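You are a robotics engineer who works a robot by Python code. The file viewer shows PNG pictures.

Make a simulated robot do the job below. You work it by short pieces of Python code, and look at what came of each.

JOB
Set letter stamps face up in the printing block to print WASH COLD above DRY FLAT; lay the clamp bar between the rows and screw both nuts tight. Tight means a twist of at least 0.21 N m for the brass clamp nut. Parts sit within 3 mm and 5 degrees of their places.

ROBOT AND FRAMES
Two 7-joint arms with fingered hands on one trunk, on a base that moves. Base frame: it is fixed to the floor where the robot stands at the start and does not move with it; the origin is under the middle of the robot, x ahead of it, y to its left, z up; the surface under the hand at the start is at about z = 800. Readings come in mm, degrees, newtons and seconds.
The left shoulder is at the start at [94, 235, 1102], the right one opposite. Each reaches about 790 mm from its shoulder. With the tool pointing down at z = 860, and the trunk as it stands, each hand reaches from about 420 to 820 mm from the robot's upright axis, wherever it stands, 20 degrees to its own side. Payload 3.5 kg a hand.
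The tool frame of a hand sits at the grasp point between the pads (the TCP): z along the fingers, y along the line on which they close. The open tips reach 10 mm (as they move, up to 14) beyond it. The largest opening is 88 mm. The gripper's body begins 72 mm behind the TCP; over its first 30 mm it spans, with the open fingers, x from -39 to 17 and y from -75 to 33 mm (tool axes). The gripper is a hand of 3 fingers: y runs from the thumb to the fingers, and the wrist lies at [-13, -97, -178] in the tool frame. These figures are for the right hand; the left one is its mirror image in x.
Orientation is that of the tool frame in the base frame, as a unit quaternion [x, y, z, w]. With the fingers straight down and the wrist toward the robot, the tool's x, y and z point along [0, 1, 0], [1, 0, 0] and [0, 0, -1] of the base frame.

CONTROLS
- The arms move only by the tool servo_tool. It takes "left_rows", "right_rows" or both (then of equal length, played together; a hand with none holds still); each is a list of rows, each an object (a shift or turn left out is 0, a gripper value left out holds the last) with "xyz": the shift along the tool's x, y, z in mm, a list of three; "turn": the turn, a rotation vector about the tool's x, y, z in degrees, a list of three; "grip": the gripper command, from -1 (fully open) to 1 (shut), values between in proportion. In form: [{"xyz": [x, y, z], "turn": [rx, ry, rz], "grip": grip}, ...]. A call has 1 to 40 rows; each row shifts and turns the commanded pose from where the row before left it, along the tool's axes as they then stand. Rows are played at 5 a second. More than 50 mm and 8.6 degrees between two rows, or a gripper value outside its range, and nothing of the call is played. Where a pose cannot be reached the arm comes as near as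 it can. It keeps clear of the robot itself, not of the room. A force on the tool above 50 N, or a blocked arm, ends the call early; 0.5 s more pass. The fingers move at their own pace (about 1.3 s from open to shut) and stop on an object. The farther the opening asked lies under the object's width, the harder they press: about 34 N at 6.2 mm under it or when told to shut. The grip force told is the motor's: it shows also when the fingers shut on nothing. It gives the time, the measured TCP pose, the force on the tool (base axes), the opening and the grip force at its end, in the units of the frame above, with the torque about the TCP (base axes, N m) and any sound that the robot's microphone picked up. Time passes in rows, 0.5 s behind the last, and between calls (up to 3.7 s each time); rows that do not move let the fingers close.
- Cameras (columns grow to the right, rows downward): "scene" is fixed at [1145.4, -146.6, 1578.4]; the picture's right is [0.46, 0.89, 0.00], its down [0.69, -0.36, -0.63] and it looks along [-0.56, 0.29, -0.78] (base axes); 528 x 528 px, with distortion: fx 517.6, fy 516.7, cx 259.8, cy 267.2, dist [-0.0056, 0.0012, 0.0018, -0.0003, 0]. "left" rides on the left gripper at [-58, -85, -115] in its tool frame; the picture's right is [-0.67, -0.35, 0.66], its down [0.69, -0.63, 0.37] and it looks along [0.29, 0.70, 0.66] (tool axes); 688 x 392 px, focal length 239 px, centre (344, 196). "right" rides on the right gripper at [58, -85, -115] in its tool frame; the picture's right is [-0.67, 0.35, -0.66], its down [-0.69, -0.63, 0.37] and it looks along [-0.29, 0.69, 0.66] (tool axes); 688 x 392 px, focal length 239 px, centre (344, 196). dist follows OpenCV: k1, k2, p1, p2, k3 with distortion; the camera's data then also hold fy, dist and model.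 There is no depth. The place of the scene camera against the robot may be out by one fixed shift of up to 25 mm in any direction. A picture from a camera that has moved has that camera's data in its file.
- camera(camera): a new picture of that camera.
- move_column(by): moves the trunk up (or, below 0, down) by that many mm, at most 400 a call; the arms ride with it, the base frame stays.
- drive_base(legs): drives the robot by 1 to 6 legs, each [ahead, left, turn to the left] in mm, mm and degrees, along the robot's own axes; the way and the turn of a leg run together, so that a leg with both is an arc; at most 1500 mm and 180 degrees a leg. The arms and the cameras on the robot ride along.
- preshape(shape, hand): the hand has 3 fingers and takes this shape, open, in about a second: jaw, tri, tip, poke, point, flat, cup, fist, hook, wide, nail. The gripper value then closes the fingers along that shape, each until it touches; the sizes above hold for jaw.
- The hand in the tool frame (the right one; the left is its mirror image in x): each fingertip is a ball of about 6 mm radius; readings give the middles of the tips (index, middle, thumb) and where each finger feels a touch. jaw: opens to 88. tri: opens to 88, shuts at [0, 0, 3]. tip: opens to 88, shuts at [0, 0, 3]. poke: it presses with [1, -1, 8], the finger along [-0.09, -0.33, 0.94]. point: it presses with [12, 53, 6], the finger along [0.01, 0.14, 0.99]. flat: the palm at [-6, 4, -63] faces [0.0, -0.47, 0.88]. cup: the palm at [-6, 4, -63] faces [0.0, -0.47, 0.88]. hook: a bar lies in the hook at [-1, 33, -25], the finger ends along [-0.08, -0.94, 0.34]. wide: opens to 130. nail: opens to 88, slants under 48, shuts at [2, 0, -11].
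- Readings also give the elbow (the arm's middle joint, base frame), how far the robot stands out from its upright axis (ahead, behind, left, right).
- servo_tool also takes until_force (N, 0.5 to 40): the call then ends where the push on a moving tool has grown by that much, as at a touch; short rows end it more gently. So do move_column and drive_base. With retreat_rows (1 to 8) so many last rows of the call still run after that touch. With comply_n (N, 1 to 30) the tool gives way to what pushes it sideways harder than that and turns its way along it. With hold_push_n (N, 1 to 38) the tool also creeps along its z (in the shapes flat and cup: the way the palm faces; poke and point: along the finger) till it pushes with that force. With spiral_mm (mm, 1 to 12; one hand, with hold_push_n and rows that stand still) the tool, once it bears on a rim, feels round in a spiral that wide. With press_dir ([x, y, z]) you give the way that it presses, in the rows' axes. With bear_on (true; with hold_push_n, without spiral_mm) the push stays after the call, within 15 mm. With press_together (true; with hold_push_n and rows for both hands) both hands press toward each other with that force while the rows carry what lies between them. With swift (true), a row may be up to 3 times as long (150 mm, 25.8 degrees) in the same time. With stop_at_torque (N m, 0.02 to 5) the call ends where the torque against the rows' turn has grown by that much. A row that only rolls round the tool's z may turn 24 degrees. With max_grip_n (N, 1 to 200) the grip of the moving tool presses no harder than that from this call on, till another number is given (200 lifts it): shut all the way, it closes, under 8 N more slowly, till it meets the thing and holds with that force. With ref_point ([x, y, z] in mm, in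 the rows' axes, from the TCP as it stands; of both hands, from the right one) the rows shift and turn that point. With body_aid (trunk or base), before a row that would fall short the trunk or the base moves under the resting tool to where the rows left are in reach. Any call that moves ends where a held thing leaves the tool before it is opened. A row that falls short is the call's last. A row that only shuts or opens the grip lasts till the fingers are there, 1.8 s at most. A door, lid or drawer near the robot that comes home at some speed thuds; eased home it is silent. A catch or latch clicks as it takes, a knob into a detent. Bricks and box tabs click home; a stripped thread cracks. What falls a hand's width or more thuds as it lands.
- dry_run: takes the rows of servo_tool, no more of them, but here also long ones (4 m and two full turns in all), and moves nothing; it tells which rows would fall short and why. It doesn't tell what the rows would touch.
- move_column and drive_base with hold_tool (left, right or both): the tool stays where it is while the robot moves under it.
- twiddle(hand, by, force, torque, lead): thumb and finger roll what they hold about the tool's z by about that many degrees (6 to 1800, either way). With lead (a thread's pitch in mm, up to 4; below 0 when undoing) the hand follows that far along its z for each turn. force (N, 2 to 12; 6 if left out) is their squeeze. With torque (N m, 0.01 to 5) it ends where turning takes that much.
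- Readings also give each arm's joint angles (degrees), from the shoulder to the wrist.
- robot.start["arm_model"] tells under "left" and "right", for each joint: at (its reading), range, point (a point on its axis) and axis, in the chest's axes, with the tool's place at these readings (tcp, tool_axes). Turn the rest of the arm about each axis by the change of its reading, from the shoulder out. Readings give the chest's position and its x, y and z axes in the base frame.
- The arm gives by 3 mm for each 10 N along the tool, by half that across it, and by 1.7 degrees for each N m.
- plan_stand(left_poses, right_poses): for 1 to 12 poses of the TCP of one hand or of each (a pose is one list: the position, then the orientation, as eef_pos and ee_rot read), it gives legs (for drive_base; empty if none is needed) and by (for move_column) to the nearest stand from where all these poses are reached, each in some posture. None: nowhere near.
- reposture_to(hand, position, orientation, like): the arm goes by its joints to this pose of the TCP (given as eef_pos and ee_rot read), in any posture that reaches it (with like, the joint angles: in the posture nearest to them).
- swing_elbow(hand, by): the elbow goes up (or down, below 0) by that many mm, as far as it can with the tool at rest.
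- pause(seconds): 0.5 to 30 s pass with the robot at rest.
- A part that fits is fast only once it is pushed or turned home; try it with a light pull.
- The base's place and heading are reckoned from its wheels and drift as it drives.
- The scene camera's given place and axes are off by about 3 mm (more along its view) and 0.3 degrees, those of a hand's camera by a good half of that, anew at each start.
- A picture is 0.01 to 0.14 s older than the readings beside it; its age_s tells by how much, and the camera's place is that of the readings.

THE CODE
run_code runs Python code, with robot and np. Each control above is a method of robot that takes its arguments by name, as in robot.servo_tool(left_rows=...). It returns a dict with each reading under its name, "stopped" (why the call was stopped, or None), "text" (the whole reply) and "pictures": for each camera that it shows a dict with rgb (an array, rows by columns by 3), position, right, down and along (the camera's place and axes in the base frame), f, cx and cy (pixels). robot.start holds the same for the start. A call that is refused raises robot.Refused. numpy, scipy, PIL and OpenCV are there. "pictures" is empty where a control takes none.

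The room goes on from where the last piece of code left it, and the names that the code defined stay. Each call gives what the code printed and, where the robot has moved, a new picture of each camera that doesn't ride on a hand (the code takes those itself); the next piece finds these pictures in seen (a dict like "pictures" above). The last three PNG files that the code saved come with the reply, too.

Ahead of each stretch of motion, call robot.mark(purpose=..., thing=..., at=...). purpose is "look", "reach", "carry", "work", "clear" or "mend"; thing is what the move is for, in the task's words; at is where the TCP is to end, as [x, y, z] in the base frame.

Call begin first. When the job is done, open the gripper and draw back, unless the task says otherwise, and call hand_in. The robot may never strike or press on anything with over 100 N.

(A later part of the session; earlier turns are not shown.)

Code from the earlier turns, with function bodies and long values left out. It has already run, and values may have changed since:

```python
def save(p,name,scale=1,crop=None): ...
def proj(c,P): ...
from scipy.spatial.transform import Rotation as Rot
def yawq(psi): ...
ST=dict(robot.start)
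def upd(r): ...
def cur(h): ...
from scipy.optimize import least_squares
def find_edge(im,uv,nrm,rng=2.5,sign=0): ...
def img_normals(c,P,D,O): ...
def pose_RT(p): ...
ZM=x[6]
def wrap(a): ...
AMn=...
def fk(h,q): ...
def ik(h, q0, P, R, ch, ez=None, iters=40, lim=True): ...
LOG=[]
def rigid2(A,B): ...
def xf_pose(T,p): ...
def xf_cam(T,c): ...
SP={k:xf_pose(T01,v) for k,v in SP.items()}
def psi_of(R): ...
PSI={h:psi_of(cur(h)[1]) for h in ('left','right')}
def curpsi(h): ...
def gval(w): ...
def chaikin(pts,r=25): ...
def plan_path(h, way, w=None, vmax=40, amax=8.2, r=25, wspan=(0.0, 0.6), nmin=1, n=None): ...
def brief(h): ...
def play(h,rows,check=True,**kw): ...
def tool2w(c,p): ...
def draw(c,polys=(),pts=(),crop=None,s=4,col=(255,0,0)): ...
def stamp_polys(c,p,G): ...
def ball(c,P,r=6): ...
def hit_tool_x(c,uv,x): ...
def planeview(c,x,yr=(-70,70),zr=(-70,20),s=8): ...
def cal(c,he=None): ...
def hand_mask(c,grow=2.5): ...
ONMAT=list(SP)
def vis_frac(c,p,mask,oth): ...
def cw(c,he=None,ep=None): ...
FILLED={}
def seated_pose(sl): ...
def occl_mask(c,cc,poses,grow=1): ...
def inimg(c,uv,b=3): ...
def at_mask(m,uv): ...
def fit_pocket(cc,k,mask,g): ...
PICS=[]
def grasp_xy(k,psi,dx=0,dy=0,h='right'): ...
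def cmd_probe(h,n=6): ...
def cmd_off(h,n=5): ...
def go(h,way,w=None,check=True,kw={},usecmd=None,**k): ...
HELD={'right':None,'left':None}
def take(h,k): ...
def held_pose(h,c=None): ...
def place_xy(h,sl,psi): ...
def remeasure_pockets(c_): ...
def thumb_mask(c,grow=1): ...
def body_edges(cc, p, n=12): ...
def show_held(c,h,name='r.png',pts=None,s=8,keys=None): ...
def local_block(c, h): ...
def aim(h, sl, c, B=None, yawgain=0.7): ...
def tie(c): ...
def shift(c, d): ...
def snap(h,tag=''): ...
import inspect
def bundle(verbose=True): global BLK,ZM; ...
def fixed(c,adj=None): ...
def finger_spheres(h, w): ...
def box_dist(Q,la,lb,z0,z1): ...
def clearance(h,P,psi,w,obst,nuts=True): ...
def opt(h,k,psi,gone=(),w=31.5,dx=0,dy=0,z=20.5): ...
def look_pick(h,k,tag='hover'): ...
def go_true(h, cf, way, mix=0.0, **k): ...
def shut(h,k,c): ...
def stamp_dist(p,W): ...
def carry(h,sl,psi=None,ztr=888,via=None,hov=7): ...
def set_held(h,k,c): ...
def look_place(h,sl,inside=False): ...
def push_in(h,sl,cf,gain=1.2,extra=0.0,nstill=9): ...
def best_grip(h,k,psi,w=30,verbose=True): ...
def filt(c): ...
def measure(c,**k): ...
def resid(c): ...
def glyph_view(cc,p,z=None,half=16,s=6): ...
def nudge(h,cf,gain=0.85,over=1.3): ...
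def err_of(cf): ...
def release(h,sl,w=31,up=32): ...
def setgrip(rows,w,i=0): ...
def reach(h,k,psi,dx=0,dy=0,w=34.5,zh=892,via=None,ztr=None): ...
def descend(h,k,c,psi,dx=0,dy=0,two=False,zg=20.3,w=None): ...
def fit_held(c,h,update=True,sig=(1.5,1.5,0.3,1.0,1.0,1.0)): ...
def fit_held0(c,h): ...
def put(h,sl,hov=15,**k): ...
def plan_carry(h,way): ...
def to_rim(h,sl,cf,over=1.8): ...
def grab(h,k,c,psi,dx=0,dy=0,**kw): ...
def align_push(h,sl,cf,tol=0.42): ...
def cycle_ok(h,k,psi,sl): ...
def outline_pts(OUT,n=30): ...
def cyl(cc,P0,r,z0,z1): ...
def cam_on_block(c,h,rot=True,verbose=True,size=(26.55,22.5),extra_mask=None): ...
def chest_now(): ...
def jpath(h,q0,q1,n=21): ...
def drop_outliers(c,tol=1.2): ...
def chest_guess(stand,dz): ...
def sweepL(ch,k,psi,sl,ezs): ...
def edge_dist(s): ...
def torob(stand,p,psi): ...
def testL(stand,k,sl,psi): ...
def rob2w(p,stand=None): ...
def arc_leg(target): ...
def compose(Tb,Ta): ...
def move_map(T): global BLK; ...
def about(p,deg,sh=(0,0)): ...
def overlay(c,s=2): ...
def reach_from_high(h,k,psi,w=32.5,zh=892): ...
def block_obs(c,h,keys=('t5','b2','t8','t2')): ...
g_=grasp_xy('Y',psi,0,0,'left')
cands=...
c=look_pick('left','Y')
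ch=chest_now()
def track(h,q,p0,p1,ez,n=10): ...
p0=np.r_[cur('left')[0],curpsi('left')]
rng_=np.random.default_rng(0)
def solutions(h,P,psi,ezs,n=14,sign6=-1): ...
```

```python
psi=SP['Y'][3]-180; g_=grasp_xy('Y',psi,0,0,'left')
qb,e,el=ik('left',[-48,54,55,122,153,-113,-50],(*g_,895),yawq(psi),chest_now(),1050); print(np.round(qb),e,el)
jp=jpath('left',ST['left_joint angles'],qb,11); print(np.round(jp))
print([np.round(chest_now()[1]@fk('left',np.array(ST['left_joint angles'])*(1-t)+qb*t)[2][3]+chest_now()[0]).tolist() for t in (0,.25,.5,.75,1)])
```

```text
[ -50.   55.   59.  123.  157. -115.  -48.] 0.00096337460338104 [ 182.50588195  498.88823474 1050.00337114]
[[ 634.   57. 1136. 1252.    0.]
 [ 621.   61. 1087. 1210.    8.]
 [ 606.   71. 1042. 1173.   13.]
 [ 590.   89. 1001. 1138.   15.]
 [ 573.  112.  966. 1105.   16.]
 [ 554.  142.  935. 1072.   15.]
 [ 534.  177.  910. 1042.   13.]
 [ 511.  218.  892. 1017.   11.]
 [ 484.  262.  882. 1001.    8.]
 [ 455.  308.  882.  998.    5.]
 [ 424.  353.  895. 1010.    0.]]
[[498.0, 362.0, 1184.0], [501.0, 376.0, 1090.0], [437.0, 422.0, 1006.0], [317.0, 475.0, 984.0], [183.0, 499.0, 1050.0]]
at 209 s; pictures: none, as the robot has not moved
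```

```python
def repost(h,P,psi,like):
    r=upd(robot.reposture_to(hand=h,position=[float(v) for v in P],orientation=[float(v) for v in yawq(psi).as_quat()],like=[float(v) for v in like])); PSI[h]=psi; brief(h); return r
robot.mark(purpose='reach',thing='letter stamp Y',at=[float(g_[0]),float(g_[1]),831.5])
repost('left',(*g_,905),psi,qb); c=look_pick('left','Y'); resid(c); cycle_ok('left','Y',psi,'b2')
```

```text
left t 213.6 stop None pos [424.1 353.9 906.2] psi -106.10 tilt [-0.08  0.24] F [0.0, 0.7, -0.5] w 87.9 gf 0.0 q [ -50   55   62  123  159 -117  -45] elb [ 178  499 1051]
HE r [-0.37  0.31 -1.12  0.1   0.03 -0.07] l [-0.68  1.55  1.11  0.    0.03  0.11] ZM 811.24 BLK [862.77  76.67 821.68   8.15] DIM [24.99 26.  ]
   left Y hover 3 rms 0.42 adj [-1.22  0.48  0.55  0.02  0.03  0.03] read-true [-0.55  0.67  1.05] cmd-true [-0.33 -0.12  0.24]
['Y', 'D1', 'P'] Y [428.   354.52 811.24  73.34] in tool [ 3.22 -1.96 93.85]
   Y [0.15 0.08] yaw -0.6 231
   D1 [-0.02  0.05] yaw 0.7 244
   P [ 0.09 -0.4 ] yaw -0.6 343
Y every row is in reach
at 214 s; pictures: scene, r.png
```

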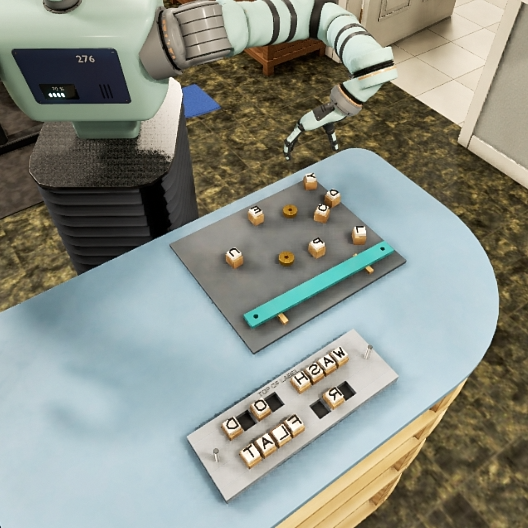

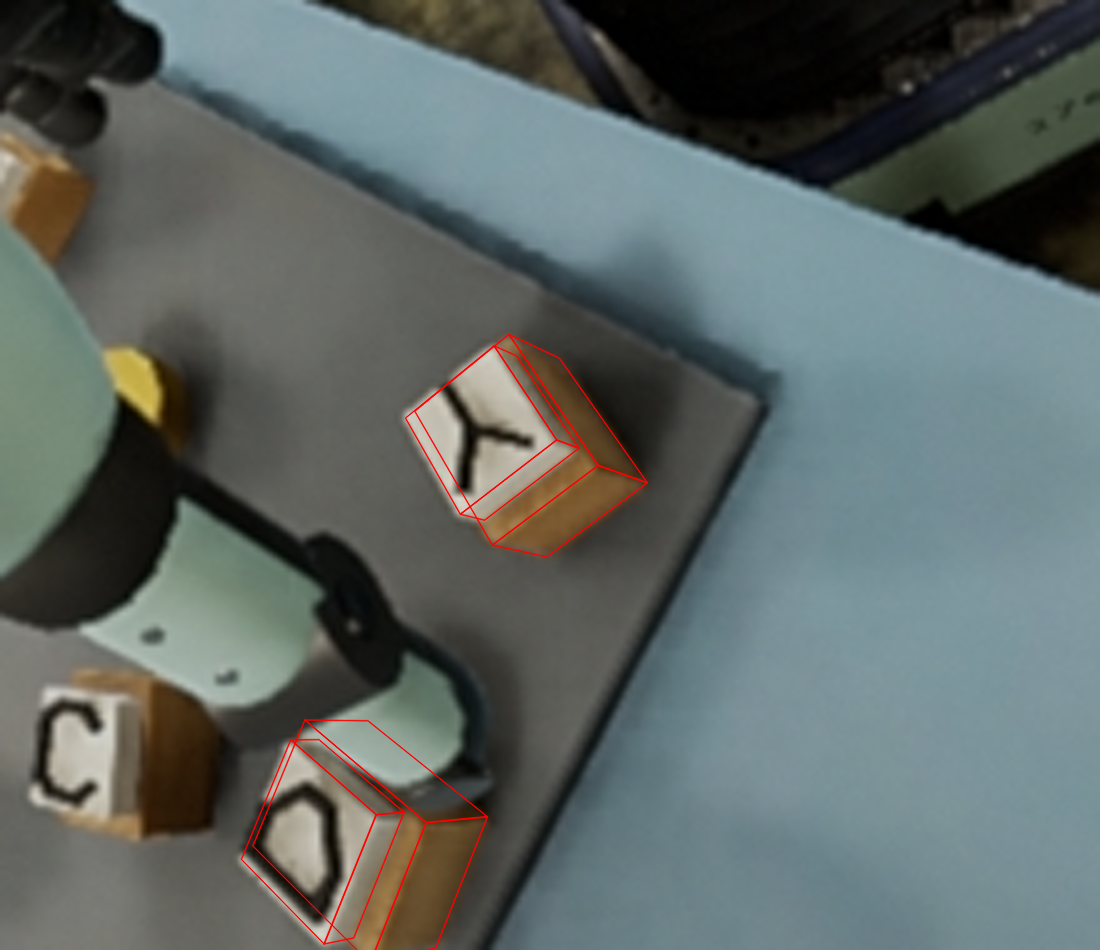

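```python
def descend(h,k,c,psi,dx=0,dy=0,two=False,zg=20.3,w=None):
    g_=grasp_xy(k,psi,dx,dy,h); cf=fixed(c); base=0.35*cf['tcp']+0.65*cf['cmd']; d=np.r_[cur(h)[0]-base,0]
    z1=31.5 if two else zg; wide=w is not None and ST[h+'_width']-w>20
    play(h,setgrip(plan_path(h,[np.r_[g_,ZM+55,psi]+d,np.r_[g_,ZM+z1,psi]+d],vmax=12 if wide else 22,r=10),w))
    if two:
        c=look_pick(h,k,'low'); cf=fixed(c); g_=grasp_xy(k,psi,dx,dy,h)
        go_true(h,cf,[(*g_,ZM+26,psi),(*g_,ZM+zg,psi)],vmax=8,r=3,until_force=4)
    return look_pick(h,k,'open')
psi=SP['Y'][3]-180
ok=grab('left','Y',c,psi,two=True,w=32.5)
cs=LOG[-1]; H=HELD['left']; keep=dict(H); p,pts=fit_held(fixed(cs,np.zeros(6)),'left',update=False,sig=(1.5,1.5,0.05,.8,.6,.6)); show_held(cs,'left','l.png',pts)
```

```text
left t 215.4 stop None pos [425.5 355.5 842.4] psi -106.57 tilt [ 0.03 -0.58] F [0.0, 0.8, -0.1] w 32.8 gf 0.1 q [ -44   50   50  120  149 -116  -51] elb [ 181  485 1010]
   | left joints allow a turn about the tool's z of: [140.0, -80.0]
HE r [-0.38  0.31 -1.1   0.1   0.03 -0.08] l [-0.64  1.58  1.09  0.02  0.01  0.1 ] ZM 811.23 BLK [862.56  76.51 821.65   8.09] DIM [24.99 26.  ]
   left Y low 4 rms 0.61 adj [-0.98  0.21 -0.52  0.01  0.04  0.04] read-true [-1.35  0.66 -0.47] cmd-true [ 0.09  0.05 -0.37]
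['Y', 'D1', 'C', 'P'] Y [428.15 354.91 811.23  73.29] in tool [ 1.12 -0.65 31.59]
left t 216.4 stop None pos [425.7 354.6 831.9] psi -106.68 tilt [-0.06  0.36] F [-0.2, -0.4, 0.2] w 33.3 gf 0.1 q [ -43   50   49  120  146 -116  -51] elb [ 181  487 1004]
   | left joints allow a turn about the tool's z of: [140.0, -80.0]
HE r [-0.38  0.31 -1.1   0.1   0.03 -0.08] l [-0.64  1.57  1.1   0.02  0.01  0.1 ] ZM 811.23 BLK [862.55  76.51 821.64   8.1 ] DIM [24.99 26.  ]
   left Y open 2 rms 0.20 adj [-0.46  0.72 -0.24  0.01 -0.   -0.  ] read-true [-1.26  0.03  0.58] cmd-true [ 0.21  0.58 -0.69]
['D1', 'C'] Y [428.12 354.86 811.23  73.29] in tool [ 1.14 -0.45 20.08]
left t 217.5 stop None pos [425.7 354.7 831.9] psi -106.68 tilt [-0.06  0.36] F [1.4, -0.5, -0.6] w 24.0 gf 15.6 q [ -43   50   49  120  146 -116  -51] elb [ 181  487 1004]
   | left_mean force: [-0.06, -0.03, 0.27] | left_touch: [[-5.1, 12.8, 2.9], [8.4, 13.3, 2.9], [-0.4, -12.7, 1.4]] | right_mean force: [0.01, -0.17, 0.06] | left joints allow a turn about the tool's z of: [140.0, -80.0]
in tool at grasp [ 1.14 -0.45 21.03]
held: HIDDEN [ 0.73 -0.48  0.    0.23  0.09  0.01] n 7 0 6 rms 0.23 in tool [ 1.14 -0.45 21.03] yaw-psi -179.94
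at 217 s; pictures: scene, r.png, l.png
```

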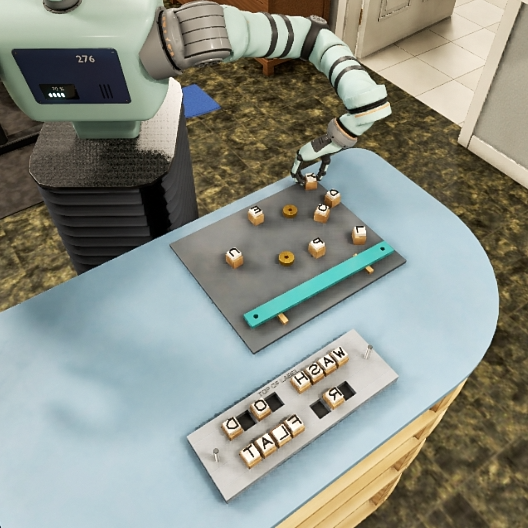

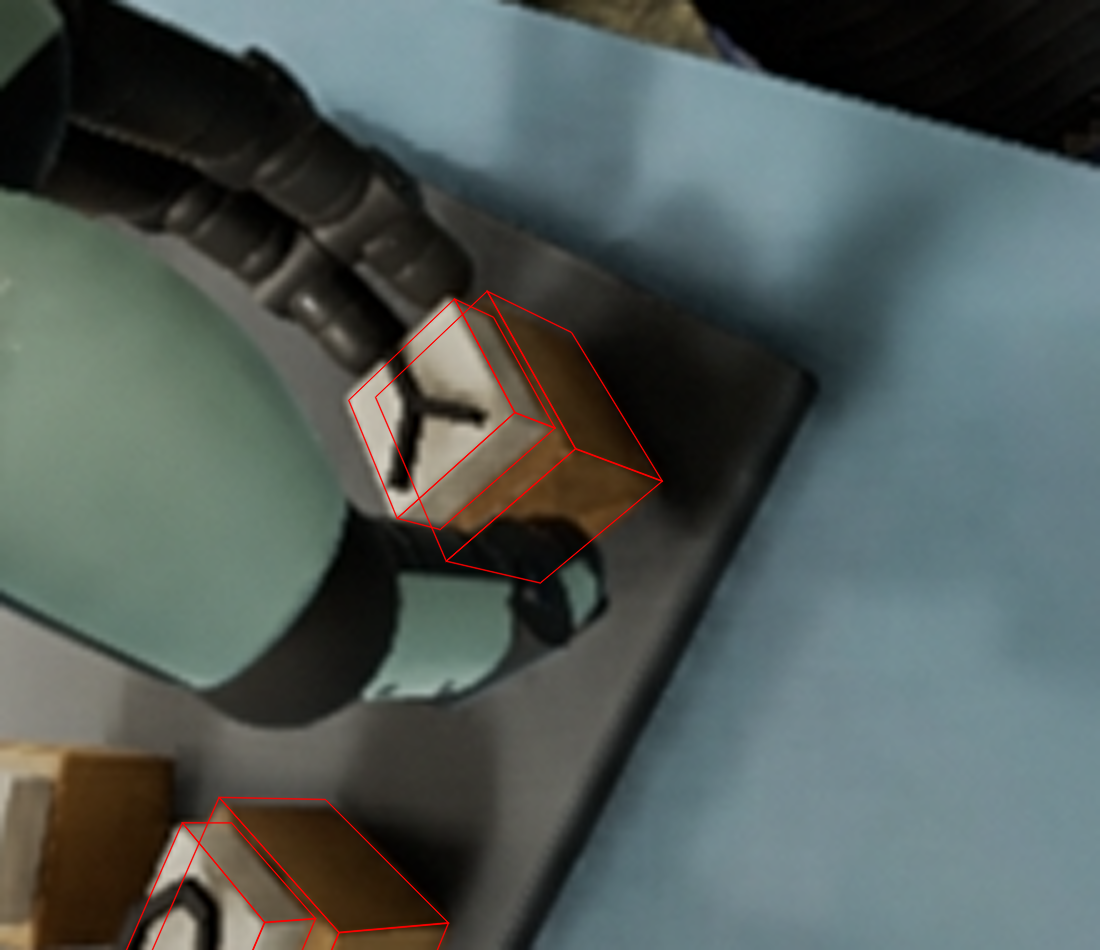

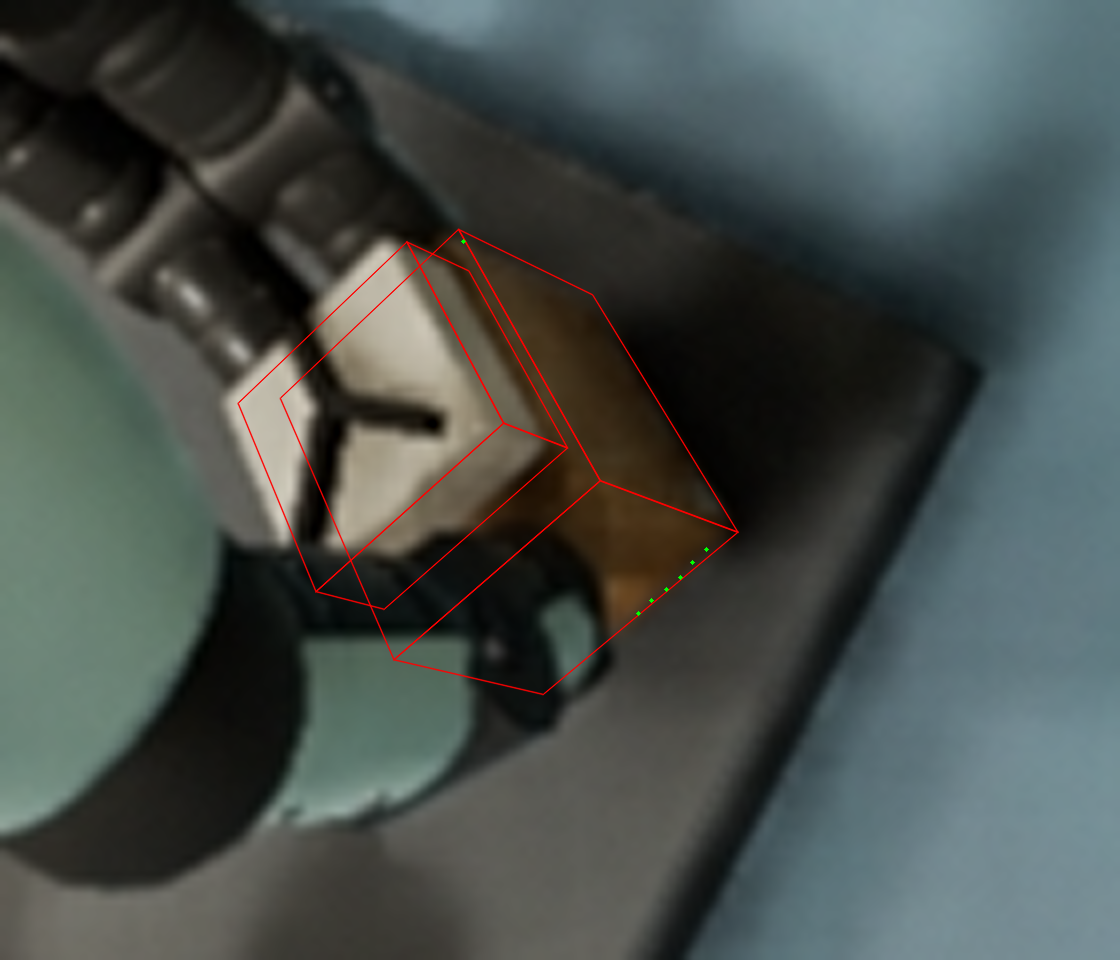

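```python
src=inspect.getsource(fit_held) if False else None
def fit_held(c,h,update=True,sig=(1.5,1.5,0.3,1.0,1.0,1.0)):
    cc=cw(c); p0=held_pose(h,c); p=p0.copy(); I=c['rgb'].astype(np.float32); ch=I[...,0]-I[...,2]
    m=thumb_mask(c)|occl_mask(c,cc,[seated_pose(s) for s in FILLED],2)
    for it in range(3):
        R,t=pose_RT(p); P,D,O,K=body_edges(cc,p); uv,n=img_normals(cc,P@R.T+t,D@R.T,O@R.T)
        off,mg,ok=find_edge(ch,uv,n,3 if it==0 else 1.6,-1); ok&=(mg>6)&~at_mask(m,uv); tgt=uv+off[:,None]*n; w=np.where(K=='t',0.5,1.)
        def f(x):
            q=p0+x; R,t=pose_RT(q); return np.r_[(np.sum((proj(cc,P@R.T+t)-tgt)*n,1)*w)[ok]/0.5,x/np.array(sig)]
        s=least_squares(f,p-p0,loss='soft_l1',f_scale=1.); p=p0+s.x
    res=s.fun[:-6]*0.5; nl=(ok&(K=='b')&(np.abs(D[:,0])>.5)).sum(); ns=(ok&(K=='b')&(np.abs(D[:,1])>.5)).sum(); good=nl>=8 and ns>=3
    if update and good:
        R,t=pose_RT(p); HELD[h]['p']=c['R'].inv().apply(t-c['tcp']); HELD[h]['R']=c['R'].inv()*Rot.from_matrix(R)
    print('held:','ok' if good else 'HIDDEN',np.round(p-p0,2),'n',ok.sum(),nl,ns,'rms %.2f'%np.std(res),'in tool',np.round(HELD[h]['p'],2),'yaw-psi %.2f'%wrap(p[3]-psi_of(c['R'])))
    HELD[h]['good']=good
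    return p,tgt[ok]
cf=carry('left','b2',hov=22,ztr=892)
c=LOG[-1]; save(c,'l.png',2)
c['obs']=block_obs(c,'left',('b2','t5','t7','b7')); PICS.append(c); bundle(5); cf=look_place('left','b2')
```

```text
left t 222.5 stop None pos [883.5 105.8 864.8] psi 7.70 tilt [ 0.09 -0.08] F [0.4, 0.0, 0.7] w 21.7 gf 15.4 q [ 63  55 -33  64  64 -86  74] elb [ 544  265 1024]
   | left_touch: [[-4.2, 12.7, 2.7], [10.3, 13.8, 2.9], [-0.1, -13.5, 1.7]] | left joints allow a turn about the tool's z of: [70.0, -50.0]
held: ok [-0.13  1.07 -0.    2.85  1.22 -0.1 ] n 41 12 5 rms 0.23 in tool [ 2.22 -0.44 21.03] yaw-psi -177.33
foot - pocket [-0.26 -0.68] yaw err 2.35 foot over rim 23.2
   n (66, 38) adj [ 0.04 -0.34  0.44] cmd-true [-1.46  0.47 -0.07]
cam adj [ 0.03 -0.35  0.44  0.12 -0.01 -0.04] n 67 37 rms 0.16
HE r [-0.4   0.33 -1.07  0.1   0.03 -0.08] l [-1.05  1.67  1.06  0.04  0.03  0.09] ZM 811.23 BLK [862.21  76.81 821.57   8.12] DIM [24.99 25.99]
   left  4 rms 0.57 adj [-0.38  0.26  0.91  0.05 -0.01 -0.06] read-true [ 0.5  -0.85 -0.23] cmd-true [-1.24  0.75  1.46]
   left Y hover 3 rms 0.30 adj [-1.2   0.59  0.46  0.03  0.03  0.02] read-true [-0.57  0.56  1.13] cmd-true [-0.35 -0.23  0.33]
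   left Y low 4 rms 0.64 adj [-1.05  0.17 -0.58  0.02  0.05  0.04] read-true [-1.28  0.7  -0.41] cmd-true [ 0.16  0.09 -0.31]
   left Y open 2 rms 0.19 adj [-0.5   0.74 -0.29  0.01  0.   -0.  ] read-true [-1.22  0.01  0.64] cmd-true [ 0.25  0.56 -0.63]
   left Y at b2 4 rms 0.22 adj [-0.4   0.6   0.31  0.02 -0.01 -0.03] read-true [-0.08  2.13 -0.81] cmd-true [-0.96 -0.27  0.22]
held: ok [-0.    0.71 -0.    2.9   1.31 -0.12] n 41 12 5 rms 0.24 in tool [ 1.84 -0.36 21.03] yaw-psi -177.27
foot - pocket [-0.21 -0.69] yaw err 2.40 foot over rim 23.2
   n (70, 45) adj [-0.37  0.29  0.33] cmd-true [-1.02 -0.18  0.06]
at 222 s; pictures: scene, l.png, r.png
```

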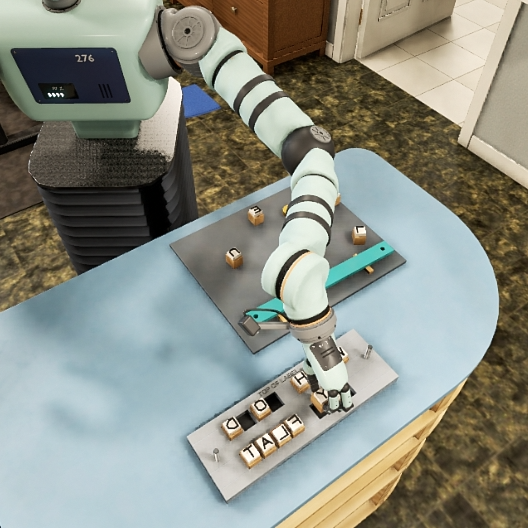

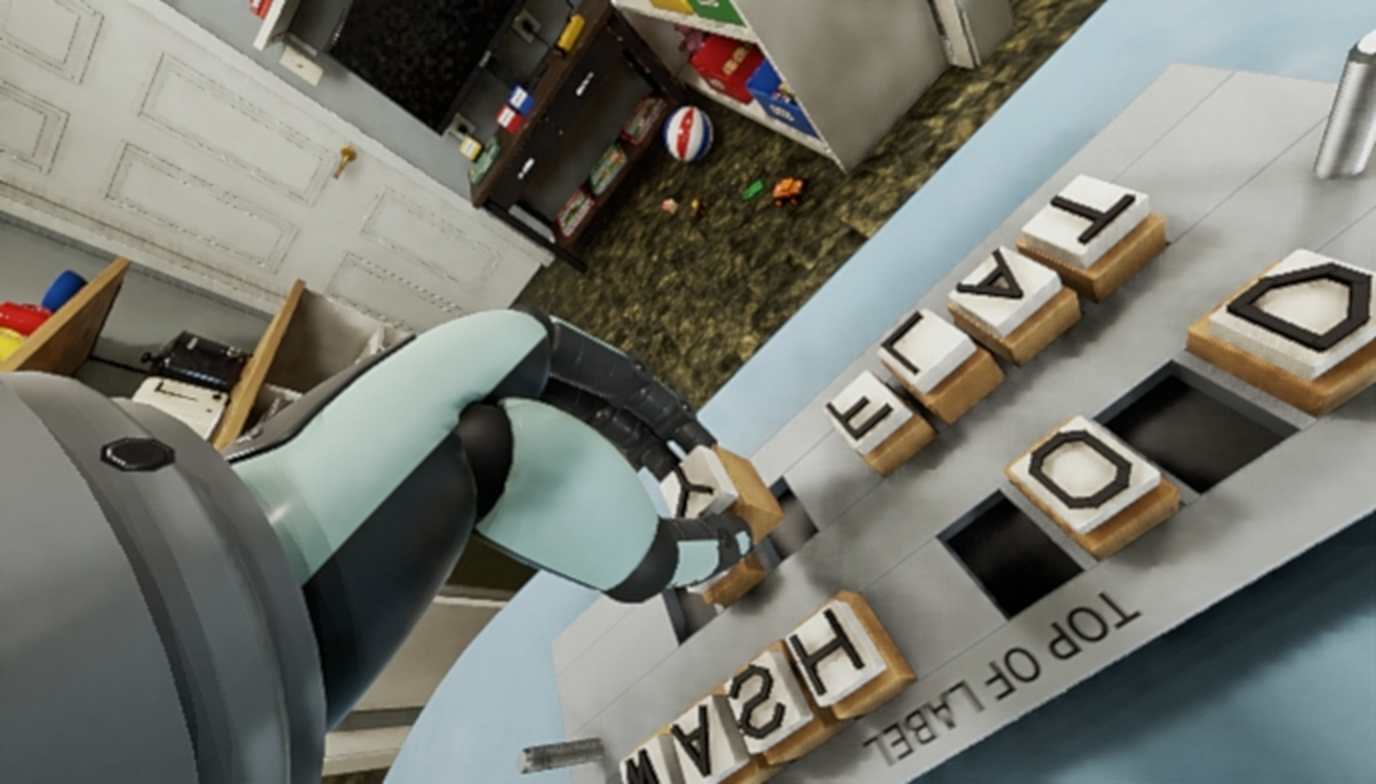

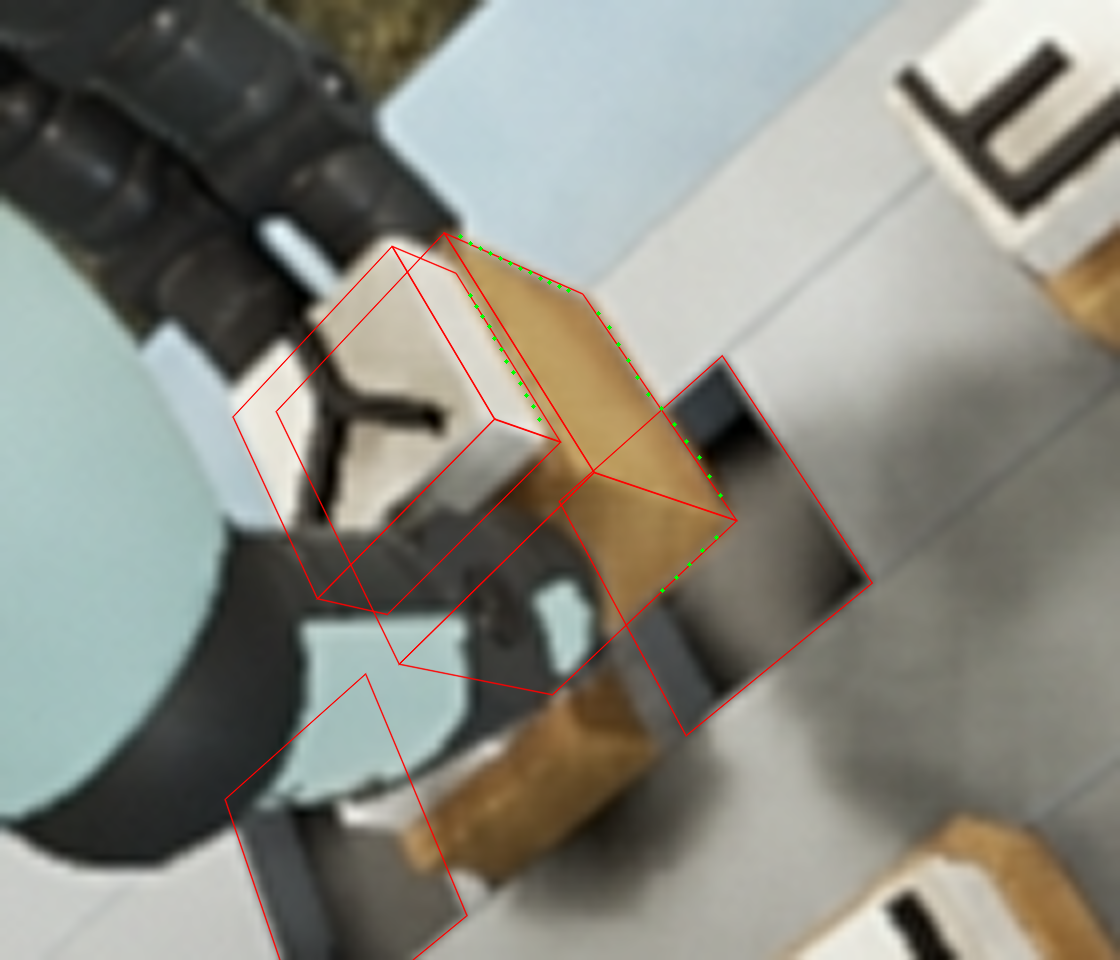

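```python
import inspect
cf=to_rim('left','b2',cf)
```

```text
left t 223.5 stop None pos [883.8 103.8 844.5] psi 6.49 tilt [-0.26  0.23] F [-0.5, 0.2, -0.1] w 21.7 gf 15.1 q [ 62  55 -33  64  63 -84  73] elb [ 544  268 1008]
   | left_touch: [[-5.1, 13.2, 2.6], [10.1, 12.7, 2.9], [0.6, -13.2, 1.7]] | left joints allow a turn about the tool's z of: [70.0, -50.0]
held: ok [-0.24  0.61 -0.    1.74  1.68 -0.14] n 43 12 7 rms 0.26 in tool [ 1.78 -0.62 21.03] yaw-psi -178.43
foot - pocket [-0.2  -0.81] yaw err -0.12 foot over rim 1.8
   n (54, 28) adj [0.47 0.37 0.38] cmd-true [-0.41  0.79 -0.01]
at 223 s; pictures: scene, r.png
```

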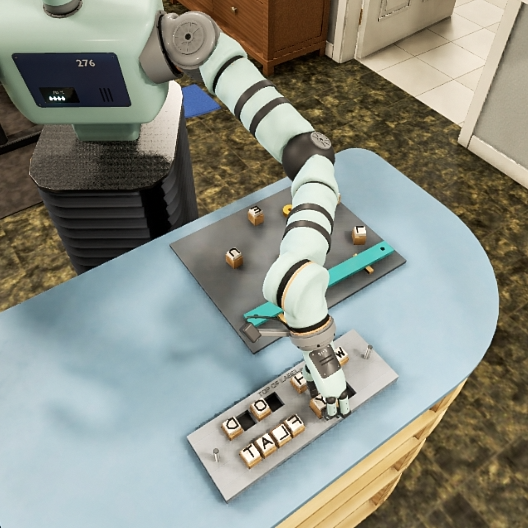

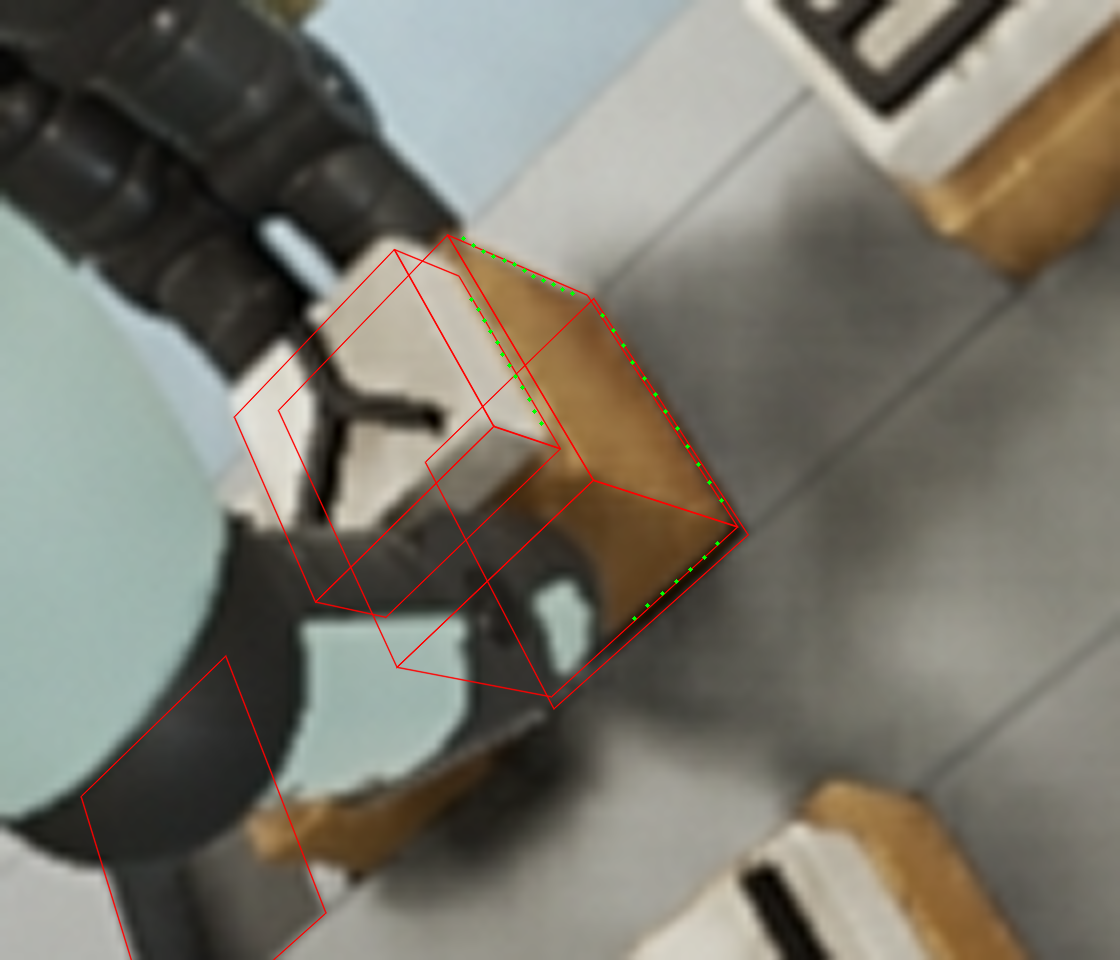

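```python
cf=align_push('left','b2',cf)
```

```text
left t 223.8 stop None pos [882.9 105.1 845.3] psi 6.49 tilt [-0.26  0.23] F [0.5, 0.9, 0.1] w 21.7 gf 15.1 q [ 62  55 -33  64  63 -84  73] elb [ 544  266 1009]
   | left_touch: [[-4.4, 12.5, 3.1], [10.4, 13.0, 2.8], [0.3, -13.3, 2.6]] | left joints allow a turn about the tool's z of: [70.0, -50.0]
held: ok [-0.26  0.3  -0.    2.16  2.39 -0.15] n 44 12 8 rms 0.32 in tool [ 1.47 -0.67 21.03] yaw-psi -178.01
foot - pocket [-0.73 -0.28] yaw err 0.32 foot over rim 2.2
   n (53, 29) adj [-0.39 -0.68 -0.02] cmd-true [ 0.33  0.62 -0.3 ]
left t 224.2 stop None pos [883.8 105.8 844.5] psi 6.49 tilt [-0.26  0.23] F [-0.6, 0.7, 0.2] w 21.7 gf 14.8 q [ 62  55 -33  64  63 -83  73] elb [ 542  265 1010]
   | left_touch: [[-5.2, 13.1, 2.9], [10.1, 13.3, 2.7], [-0.5, -13.4, 2.0]] | left joints allow a turn about the tool's z of: [70.0, -50.0]
held: ok [-0.31  0.28 -0.    1.82  2.41 -0.2 ] n 44 12 8 rms 0.34 in tool [ 1.46 -0.73 21.03] yaw-psi -178.35
foot - pocket [-0.08  0.17] yaw err -0.01 foot over rim 1.9
   n (53, 29) adj [ 0.06  0.01 -0.2 ] cmd-true [ 0.19  0.42 -0.02]
left t 226.8 stop None pos [883.6 105.7 833.4] psi 6.49 tilt [-0.26  0.23] F [-0.4, -0.5, 1.8] w 21.4 gf 15.3 q [ 61  54 -34  63  62 -82  72] elb [ 543  264 1004]
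   | left_mean force: [-0.86, -0.38, 0.76] | left_touch: [[-4.9, 13.0, 3.6], [8.5, 13.1, 3.1], [0.0, -12.9, 2.3]] | right_mean force: [-0.09, 0.03, -0.06] | left joints allow a turn about the tool's z of: [60.0, -50.0]
foot - pocket [-0.2   0.21] yaw err 0.00 foot over rim -8.8
   n (54, 22) adj [ 0.3   0.02 -0.84] cmd-true [ 0.    0.79 -2.14]
SEATED
at 227 s; pictures: scene, r.png
```

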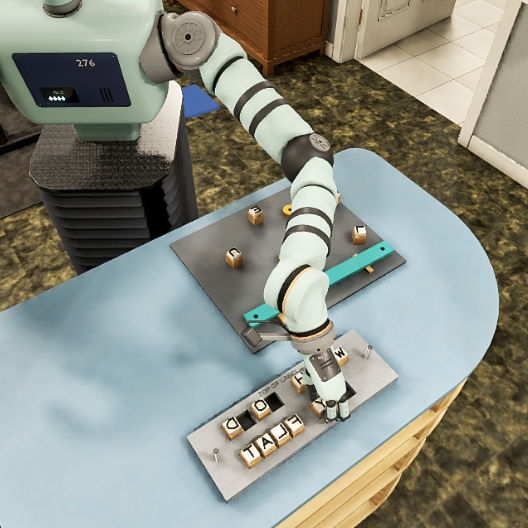

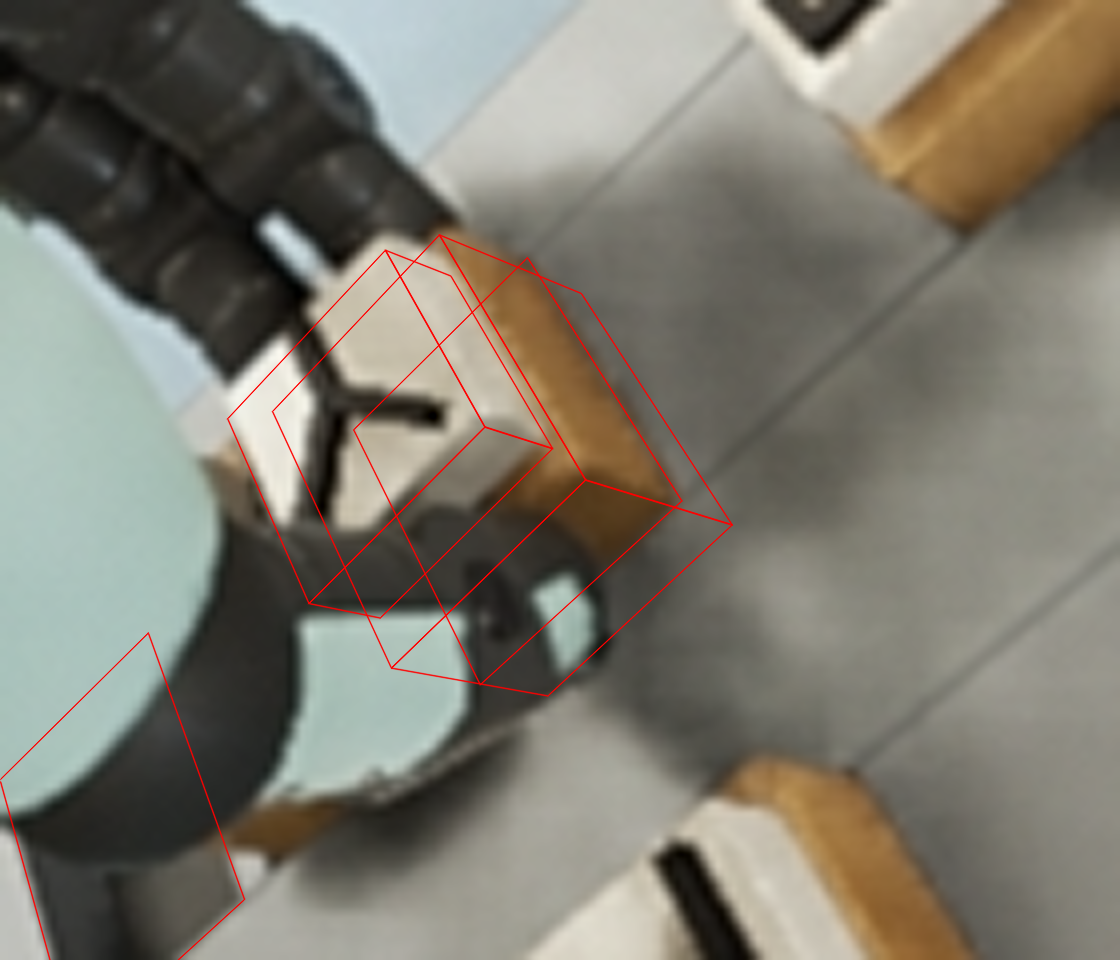

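```python
c=release('left','b2',w=32)
for k in ONMAT: print(k,np.round(SP[k],1))
```

```text
left t 228.9 stop None pos [884.5 106.8 864.8] psi 6.49 tilt [-0.26  0.23] F [0.1, -0.3, -0.2] w 30.9 gf 0.1 q [ 63  56 -32  65  65 -86  73] elb [ 544  270 1014]
   | left joints allow a turn about the tool's z of: [70.0, -50.0]
D1 [494.4 370.5 811.2 103.6]
C [523.5 326.4 811.2  40.1]
L1 [608.8 361.2 811.2 -23.1]
P [599.2 269.8 811.2   7.1]
E [467.  203.7 811.2   7.6]
U [549.5 116.7 811.2  12.8]
at 229 s; pictures: scene, l.png
```

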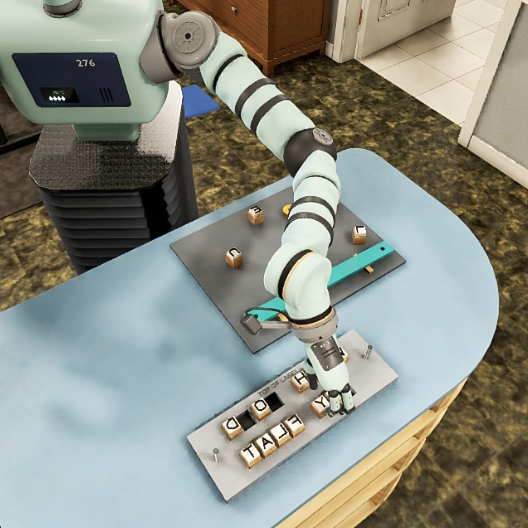

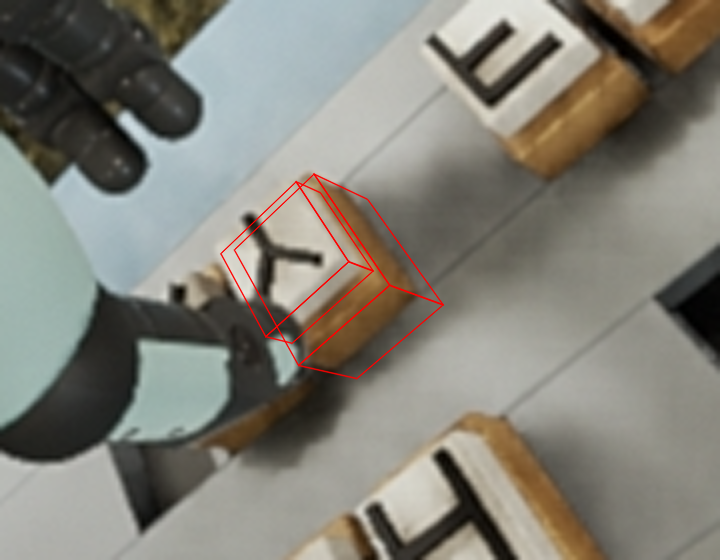

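```python
for k,sl in (('D1','b0'),('C','t5'),('L1','t7')):
    psi=SP[k][3]-180
    print(k,psi); cycle_ok('left',k,psi,sl); best_grip('left',k,psi,w=34.5)
```

```text
D1 -76.43748737058085
D1 every row is in reach
D1 grip (0, 0.5, 3.1)
C -139.89294721331044
C every row is in reach
C grip (0, 0, 5)
L1 -203.11959997610825
L1 left hand would fall short: row 4, 5, 6, 7, 9 (row 4: joint 6, 7 at its end (1 is at the shoulder); short by 42.0 mm and 24.0 degrees; another posture of the arm reaches the last pose; with body_aid the robot looks for a place from which the rows are in reach)
L1 grip (0, 0, 5)
at 229 s; pictures: scene
```

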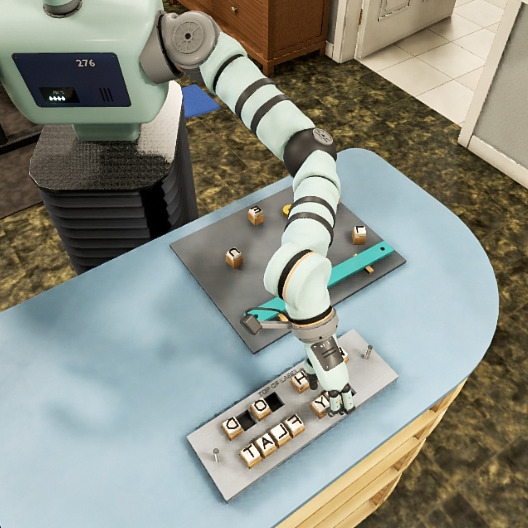

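```python
k='D1'; psi=SP[k][3]-180
c=reach('left',k,psi,0,0.5,w=34.5)
```

```text
left t 232.2 stop None pos [492.9 373.7 889.6] psi -76.56 tilt [ 0.15 -0.33] F [0.3, 0.1, 0.3] w 34.1 gf 0.1 q [ -44   54   60  115  144 -102  -33] elb [ 197  495 1023]
   | left joints allow a turn about the tool's z of: [50.0, -80.0]
HE r [-0.39  0.32 -1.08  0.1   0.03 -0.08] l [-1.14  1.59  1.08  0.04  0.03  0.1 ] ZM 811.23 BLK [862.14  76.8  821.56   8.09] DIM [24.99 25.99]
   left D1 hover 4 rms 0.57 adj [-0.94  0.05  0.   -0.02  0.04  0.01] read-true [-0.87  1.15  0.54] cmd-true [ 0.63  0.49 -0.1 ]
['D1', 'C', 'E', 'U'] D1 [494.48 370.73 811.23 103.65] in tool [ 0.2   1.28 77.81]
at 232 s; pictures: scene, r.png
```

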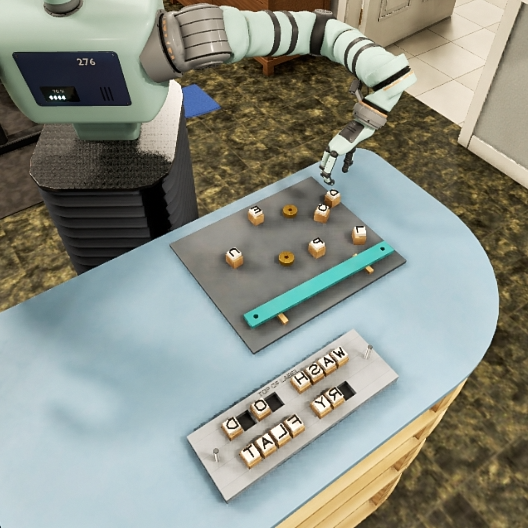

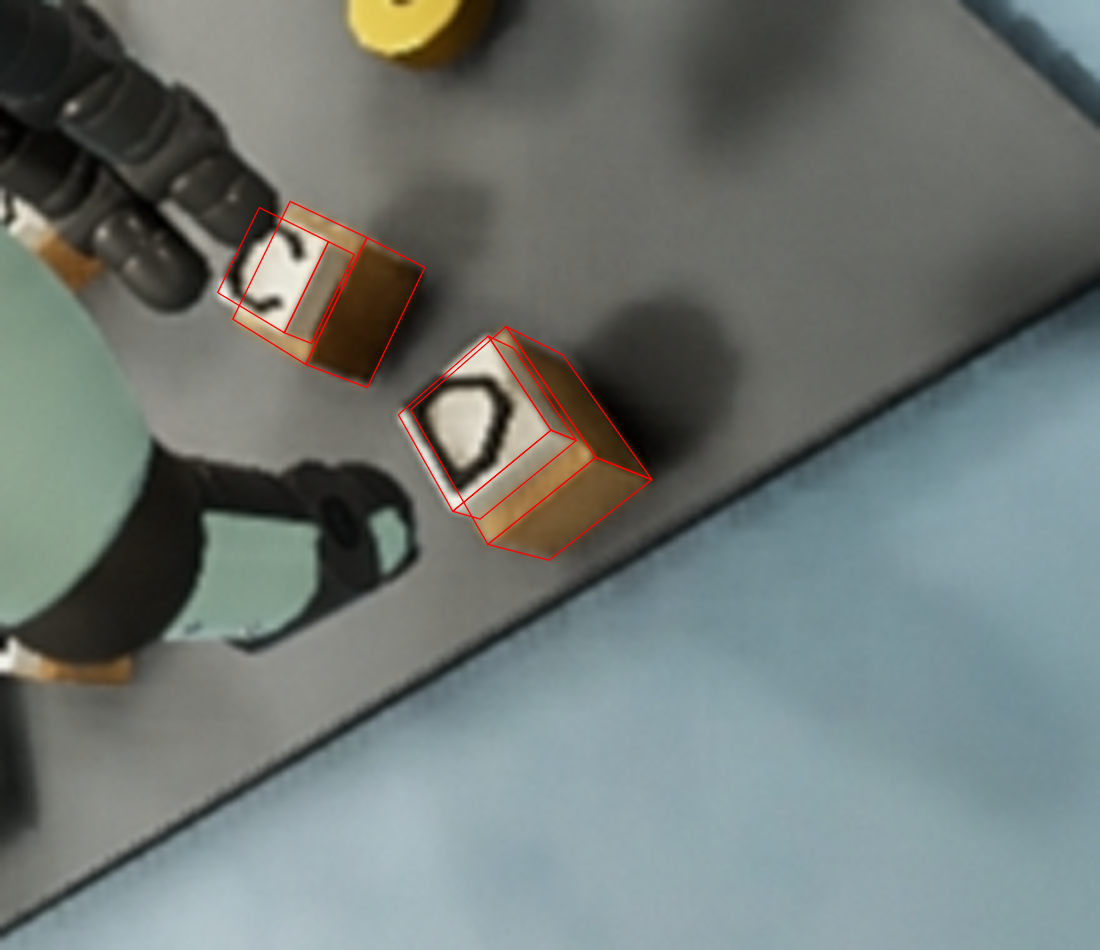

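```python
ok=grab('left',k,c,psi,0,0.5); print(ok, HELD['left'])
```

```text
left t 233.7 stop None pos [493.4 369.7 831. ] psi -76.56 tilt [0.21 0.14] F [0.1, -0.4, -0.9] w 34.1 gf 0.1 q [ -38   49   51  114  135 -100  -38] elb [195 481 985]
   | left joints allow a turn about the tool's z of: [200.0, -90.0]
HE r [-0.39  0.32 -1.05  0.1   0.03 -0.08] l [-1.16  1.58  1.04  0.04  0.03  0.1 ] ZM 811.19 BLK [862.14  76.79 821.55   8.09] DIM [24.99 25.99]
   left D1 open 2 rms 0.28 adj [-0.21 -0.07 -0.38 -0.02  0.   -0.  ] read-true [-0.23 -0.78 -0.88] cmd-true [ 0.1   0.82 -0.38]
['E', 'U'] D1 [494.5  370.76 811.19 103.64] in tool [ 0.84 -0.13 20.71]
left t 234.9 stop None pos [493.6 369.7 831.2] psi -76.56 tilt [0.21 0.14] F [0.2, 0.3, 0.2] w 21.1 gf 14.8 q [ -38   49   51  114  135 -100  -38] elb [195 481 985]
   | left_mean force: [0.04, 0.24, -0.18] | left_touch: [[-5.2, 13.0, 3.0], [9.8, 13.0, 3.3], [0.0, -13.5, 1.6]] | right_mean force: [0.1, 0.09, -0.15] | left joints allow a turn about the tool's z of: [200.0, -90.0]
in tool at grasp [ 0.84 -0.13 21.66]
True {'k': 'D1', 'p': array([ 0.83840026, -0.12673561, 21.65956682]), 'R': Rotation.from_matrix(array([[-0.00211104, -0.99998809,  0.00439958],
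                            [-0.99999671,  0.00211744,  0.0014487 ],
                            [-0.001458  , -0.00439651, -0.99998927]]))}
at 235 s; pictures: scene, r.png
```

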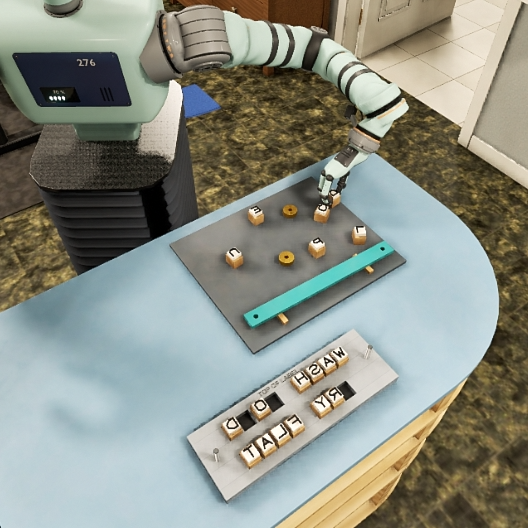

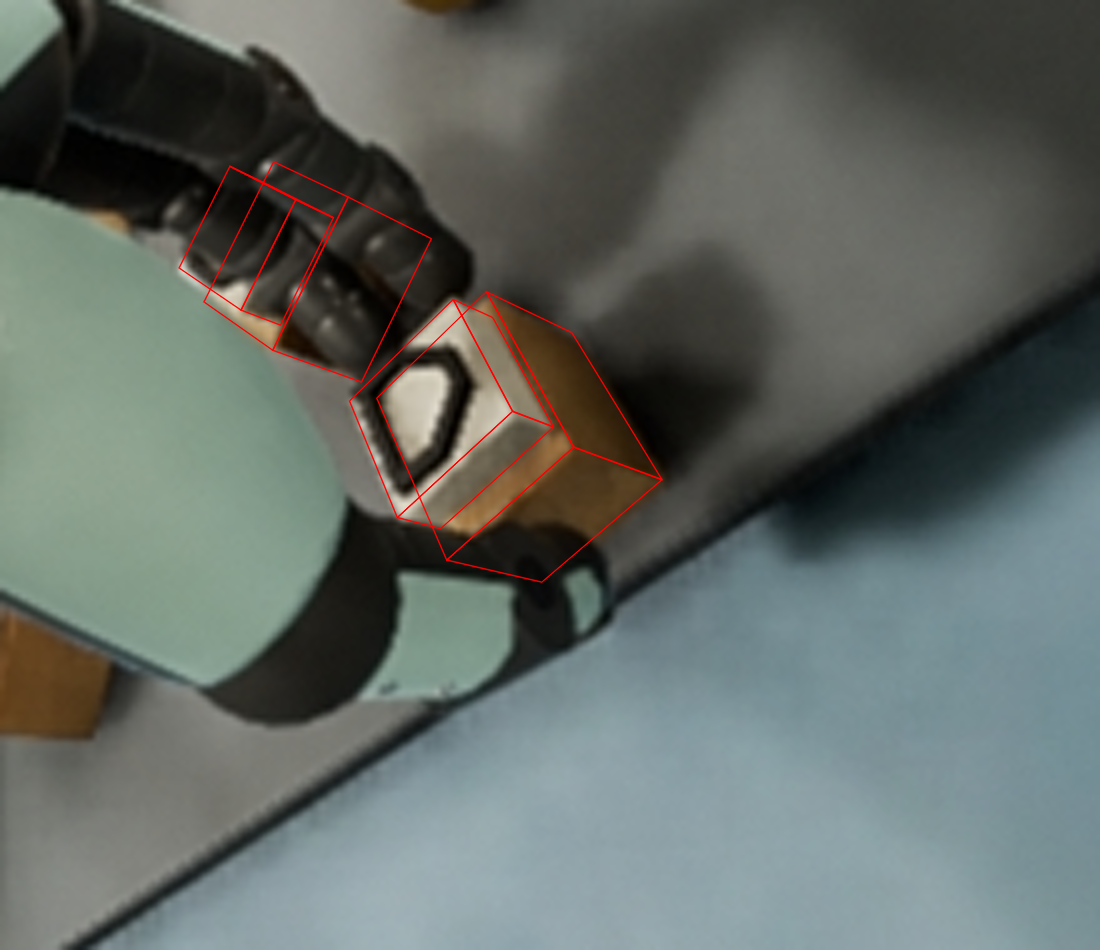

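```python
cf=carry('left','b0',hov=22)
```

```text
left t 238.5 stop None pos [876.4 156.9 864.6] psi 8.03 tilt [-0.08 -0.09] F [-0.5, 0.1, -0.3] w 20.6 gf 15.0 q [ 57  62 -30  69  67 -85  72] elb [ 531  307 1018]
   | left_touch: [[-6.2, 12.2, 3.0], [8.9, 13.5, 3.3], [0.0, -13.5, 3.2]] | left joints allow a turn about the tool's z of: [70.0, -60.0]
held: ok [-0.69 -0.11 -0.    0.76  0.4  -0.06] n 43 12 7 rms 0.24 in tool [ 0.83 -0.82 21.66] yaw-psi -179.12
foot - pocket [ 0.61 -1.78] yaw err 0.88 foot over rim 21.7
   n (30, 43) adj [ 0.03 -0.09  0.43] cmd-true [-0.76  1.26  0.18]
at 239 s; pictures: scene, r.png
```

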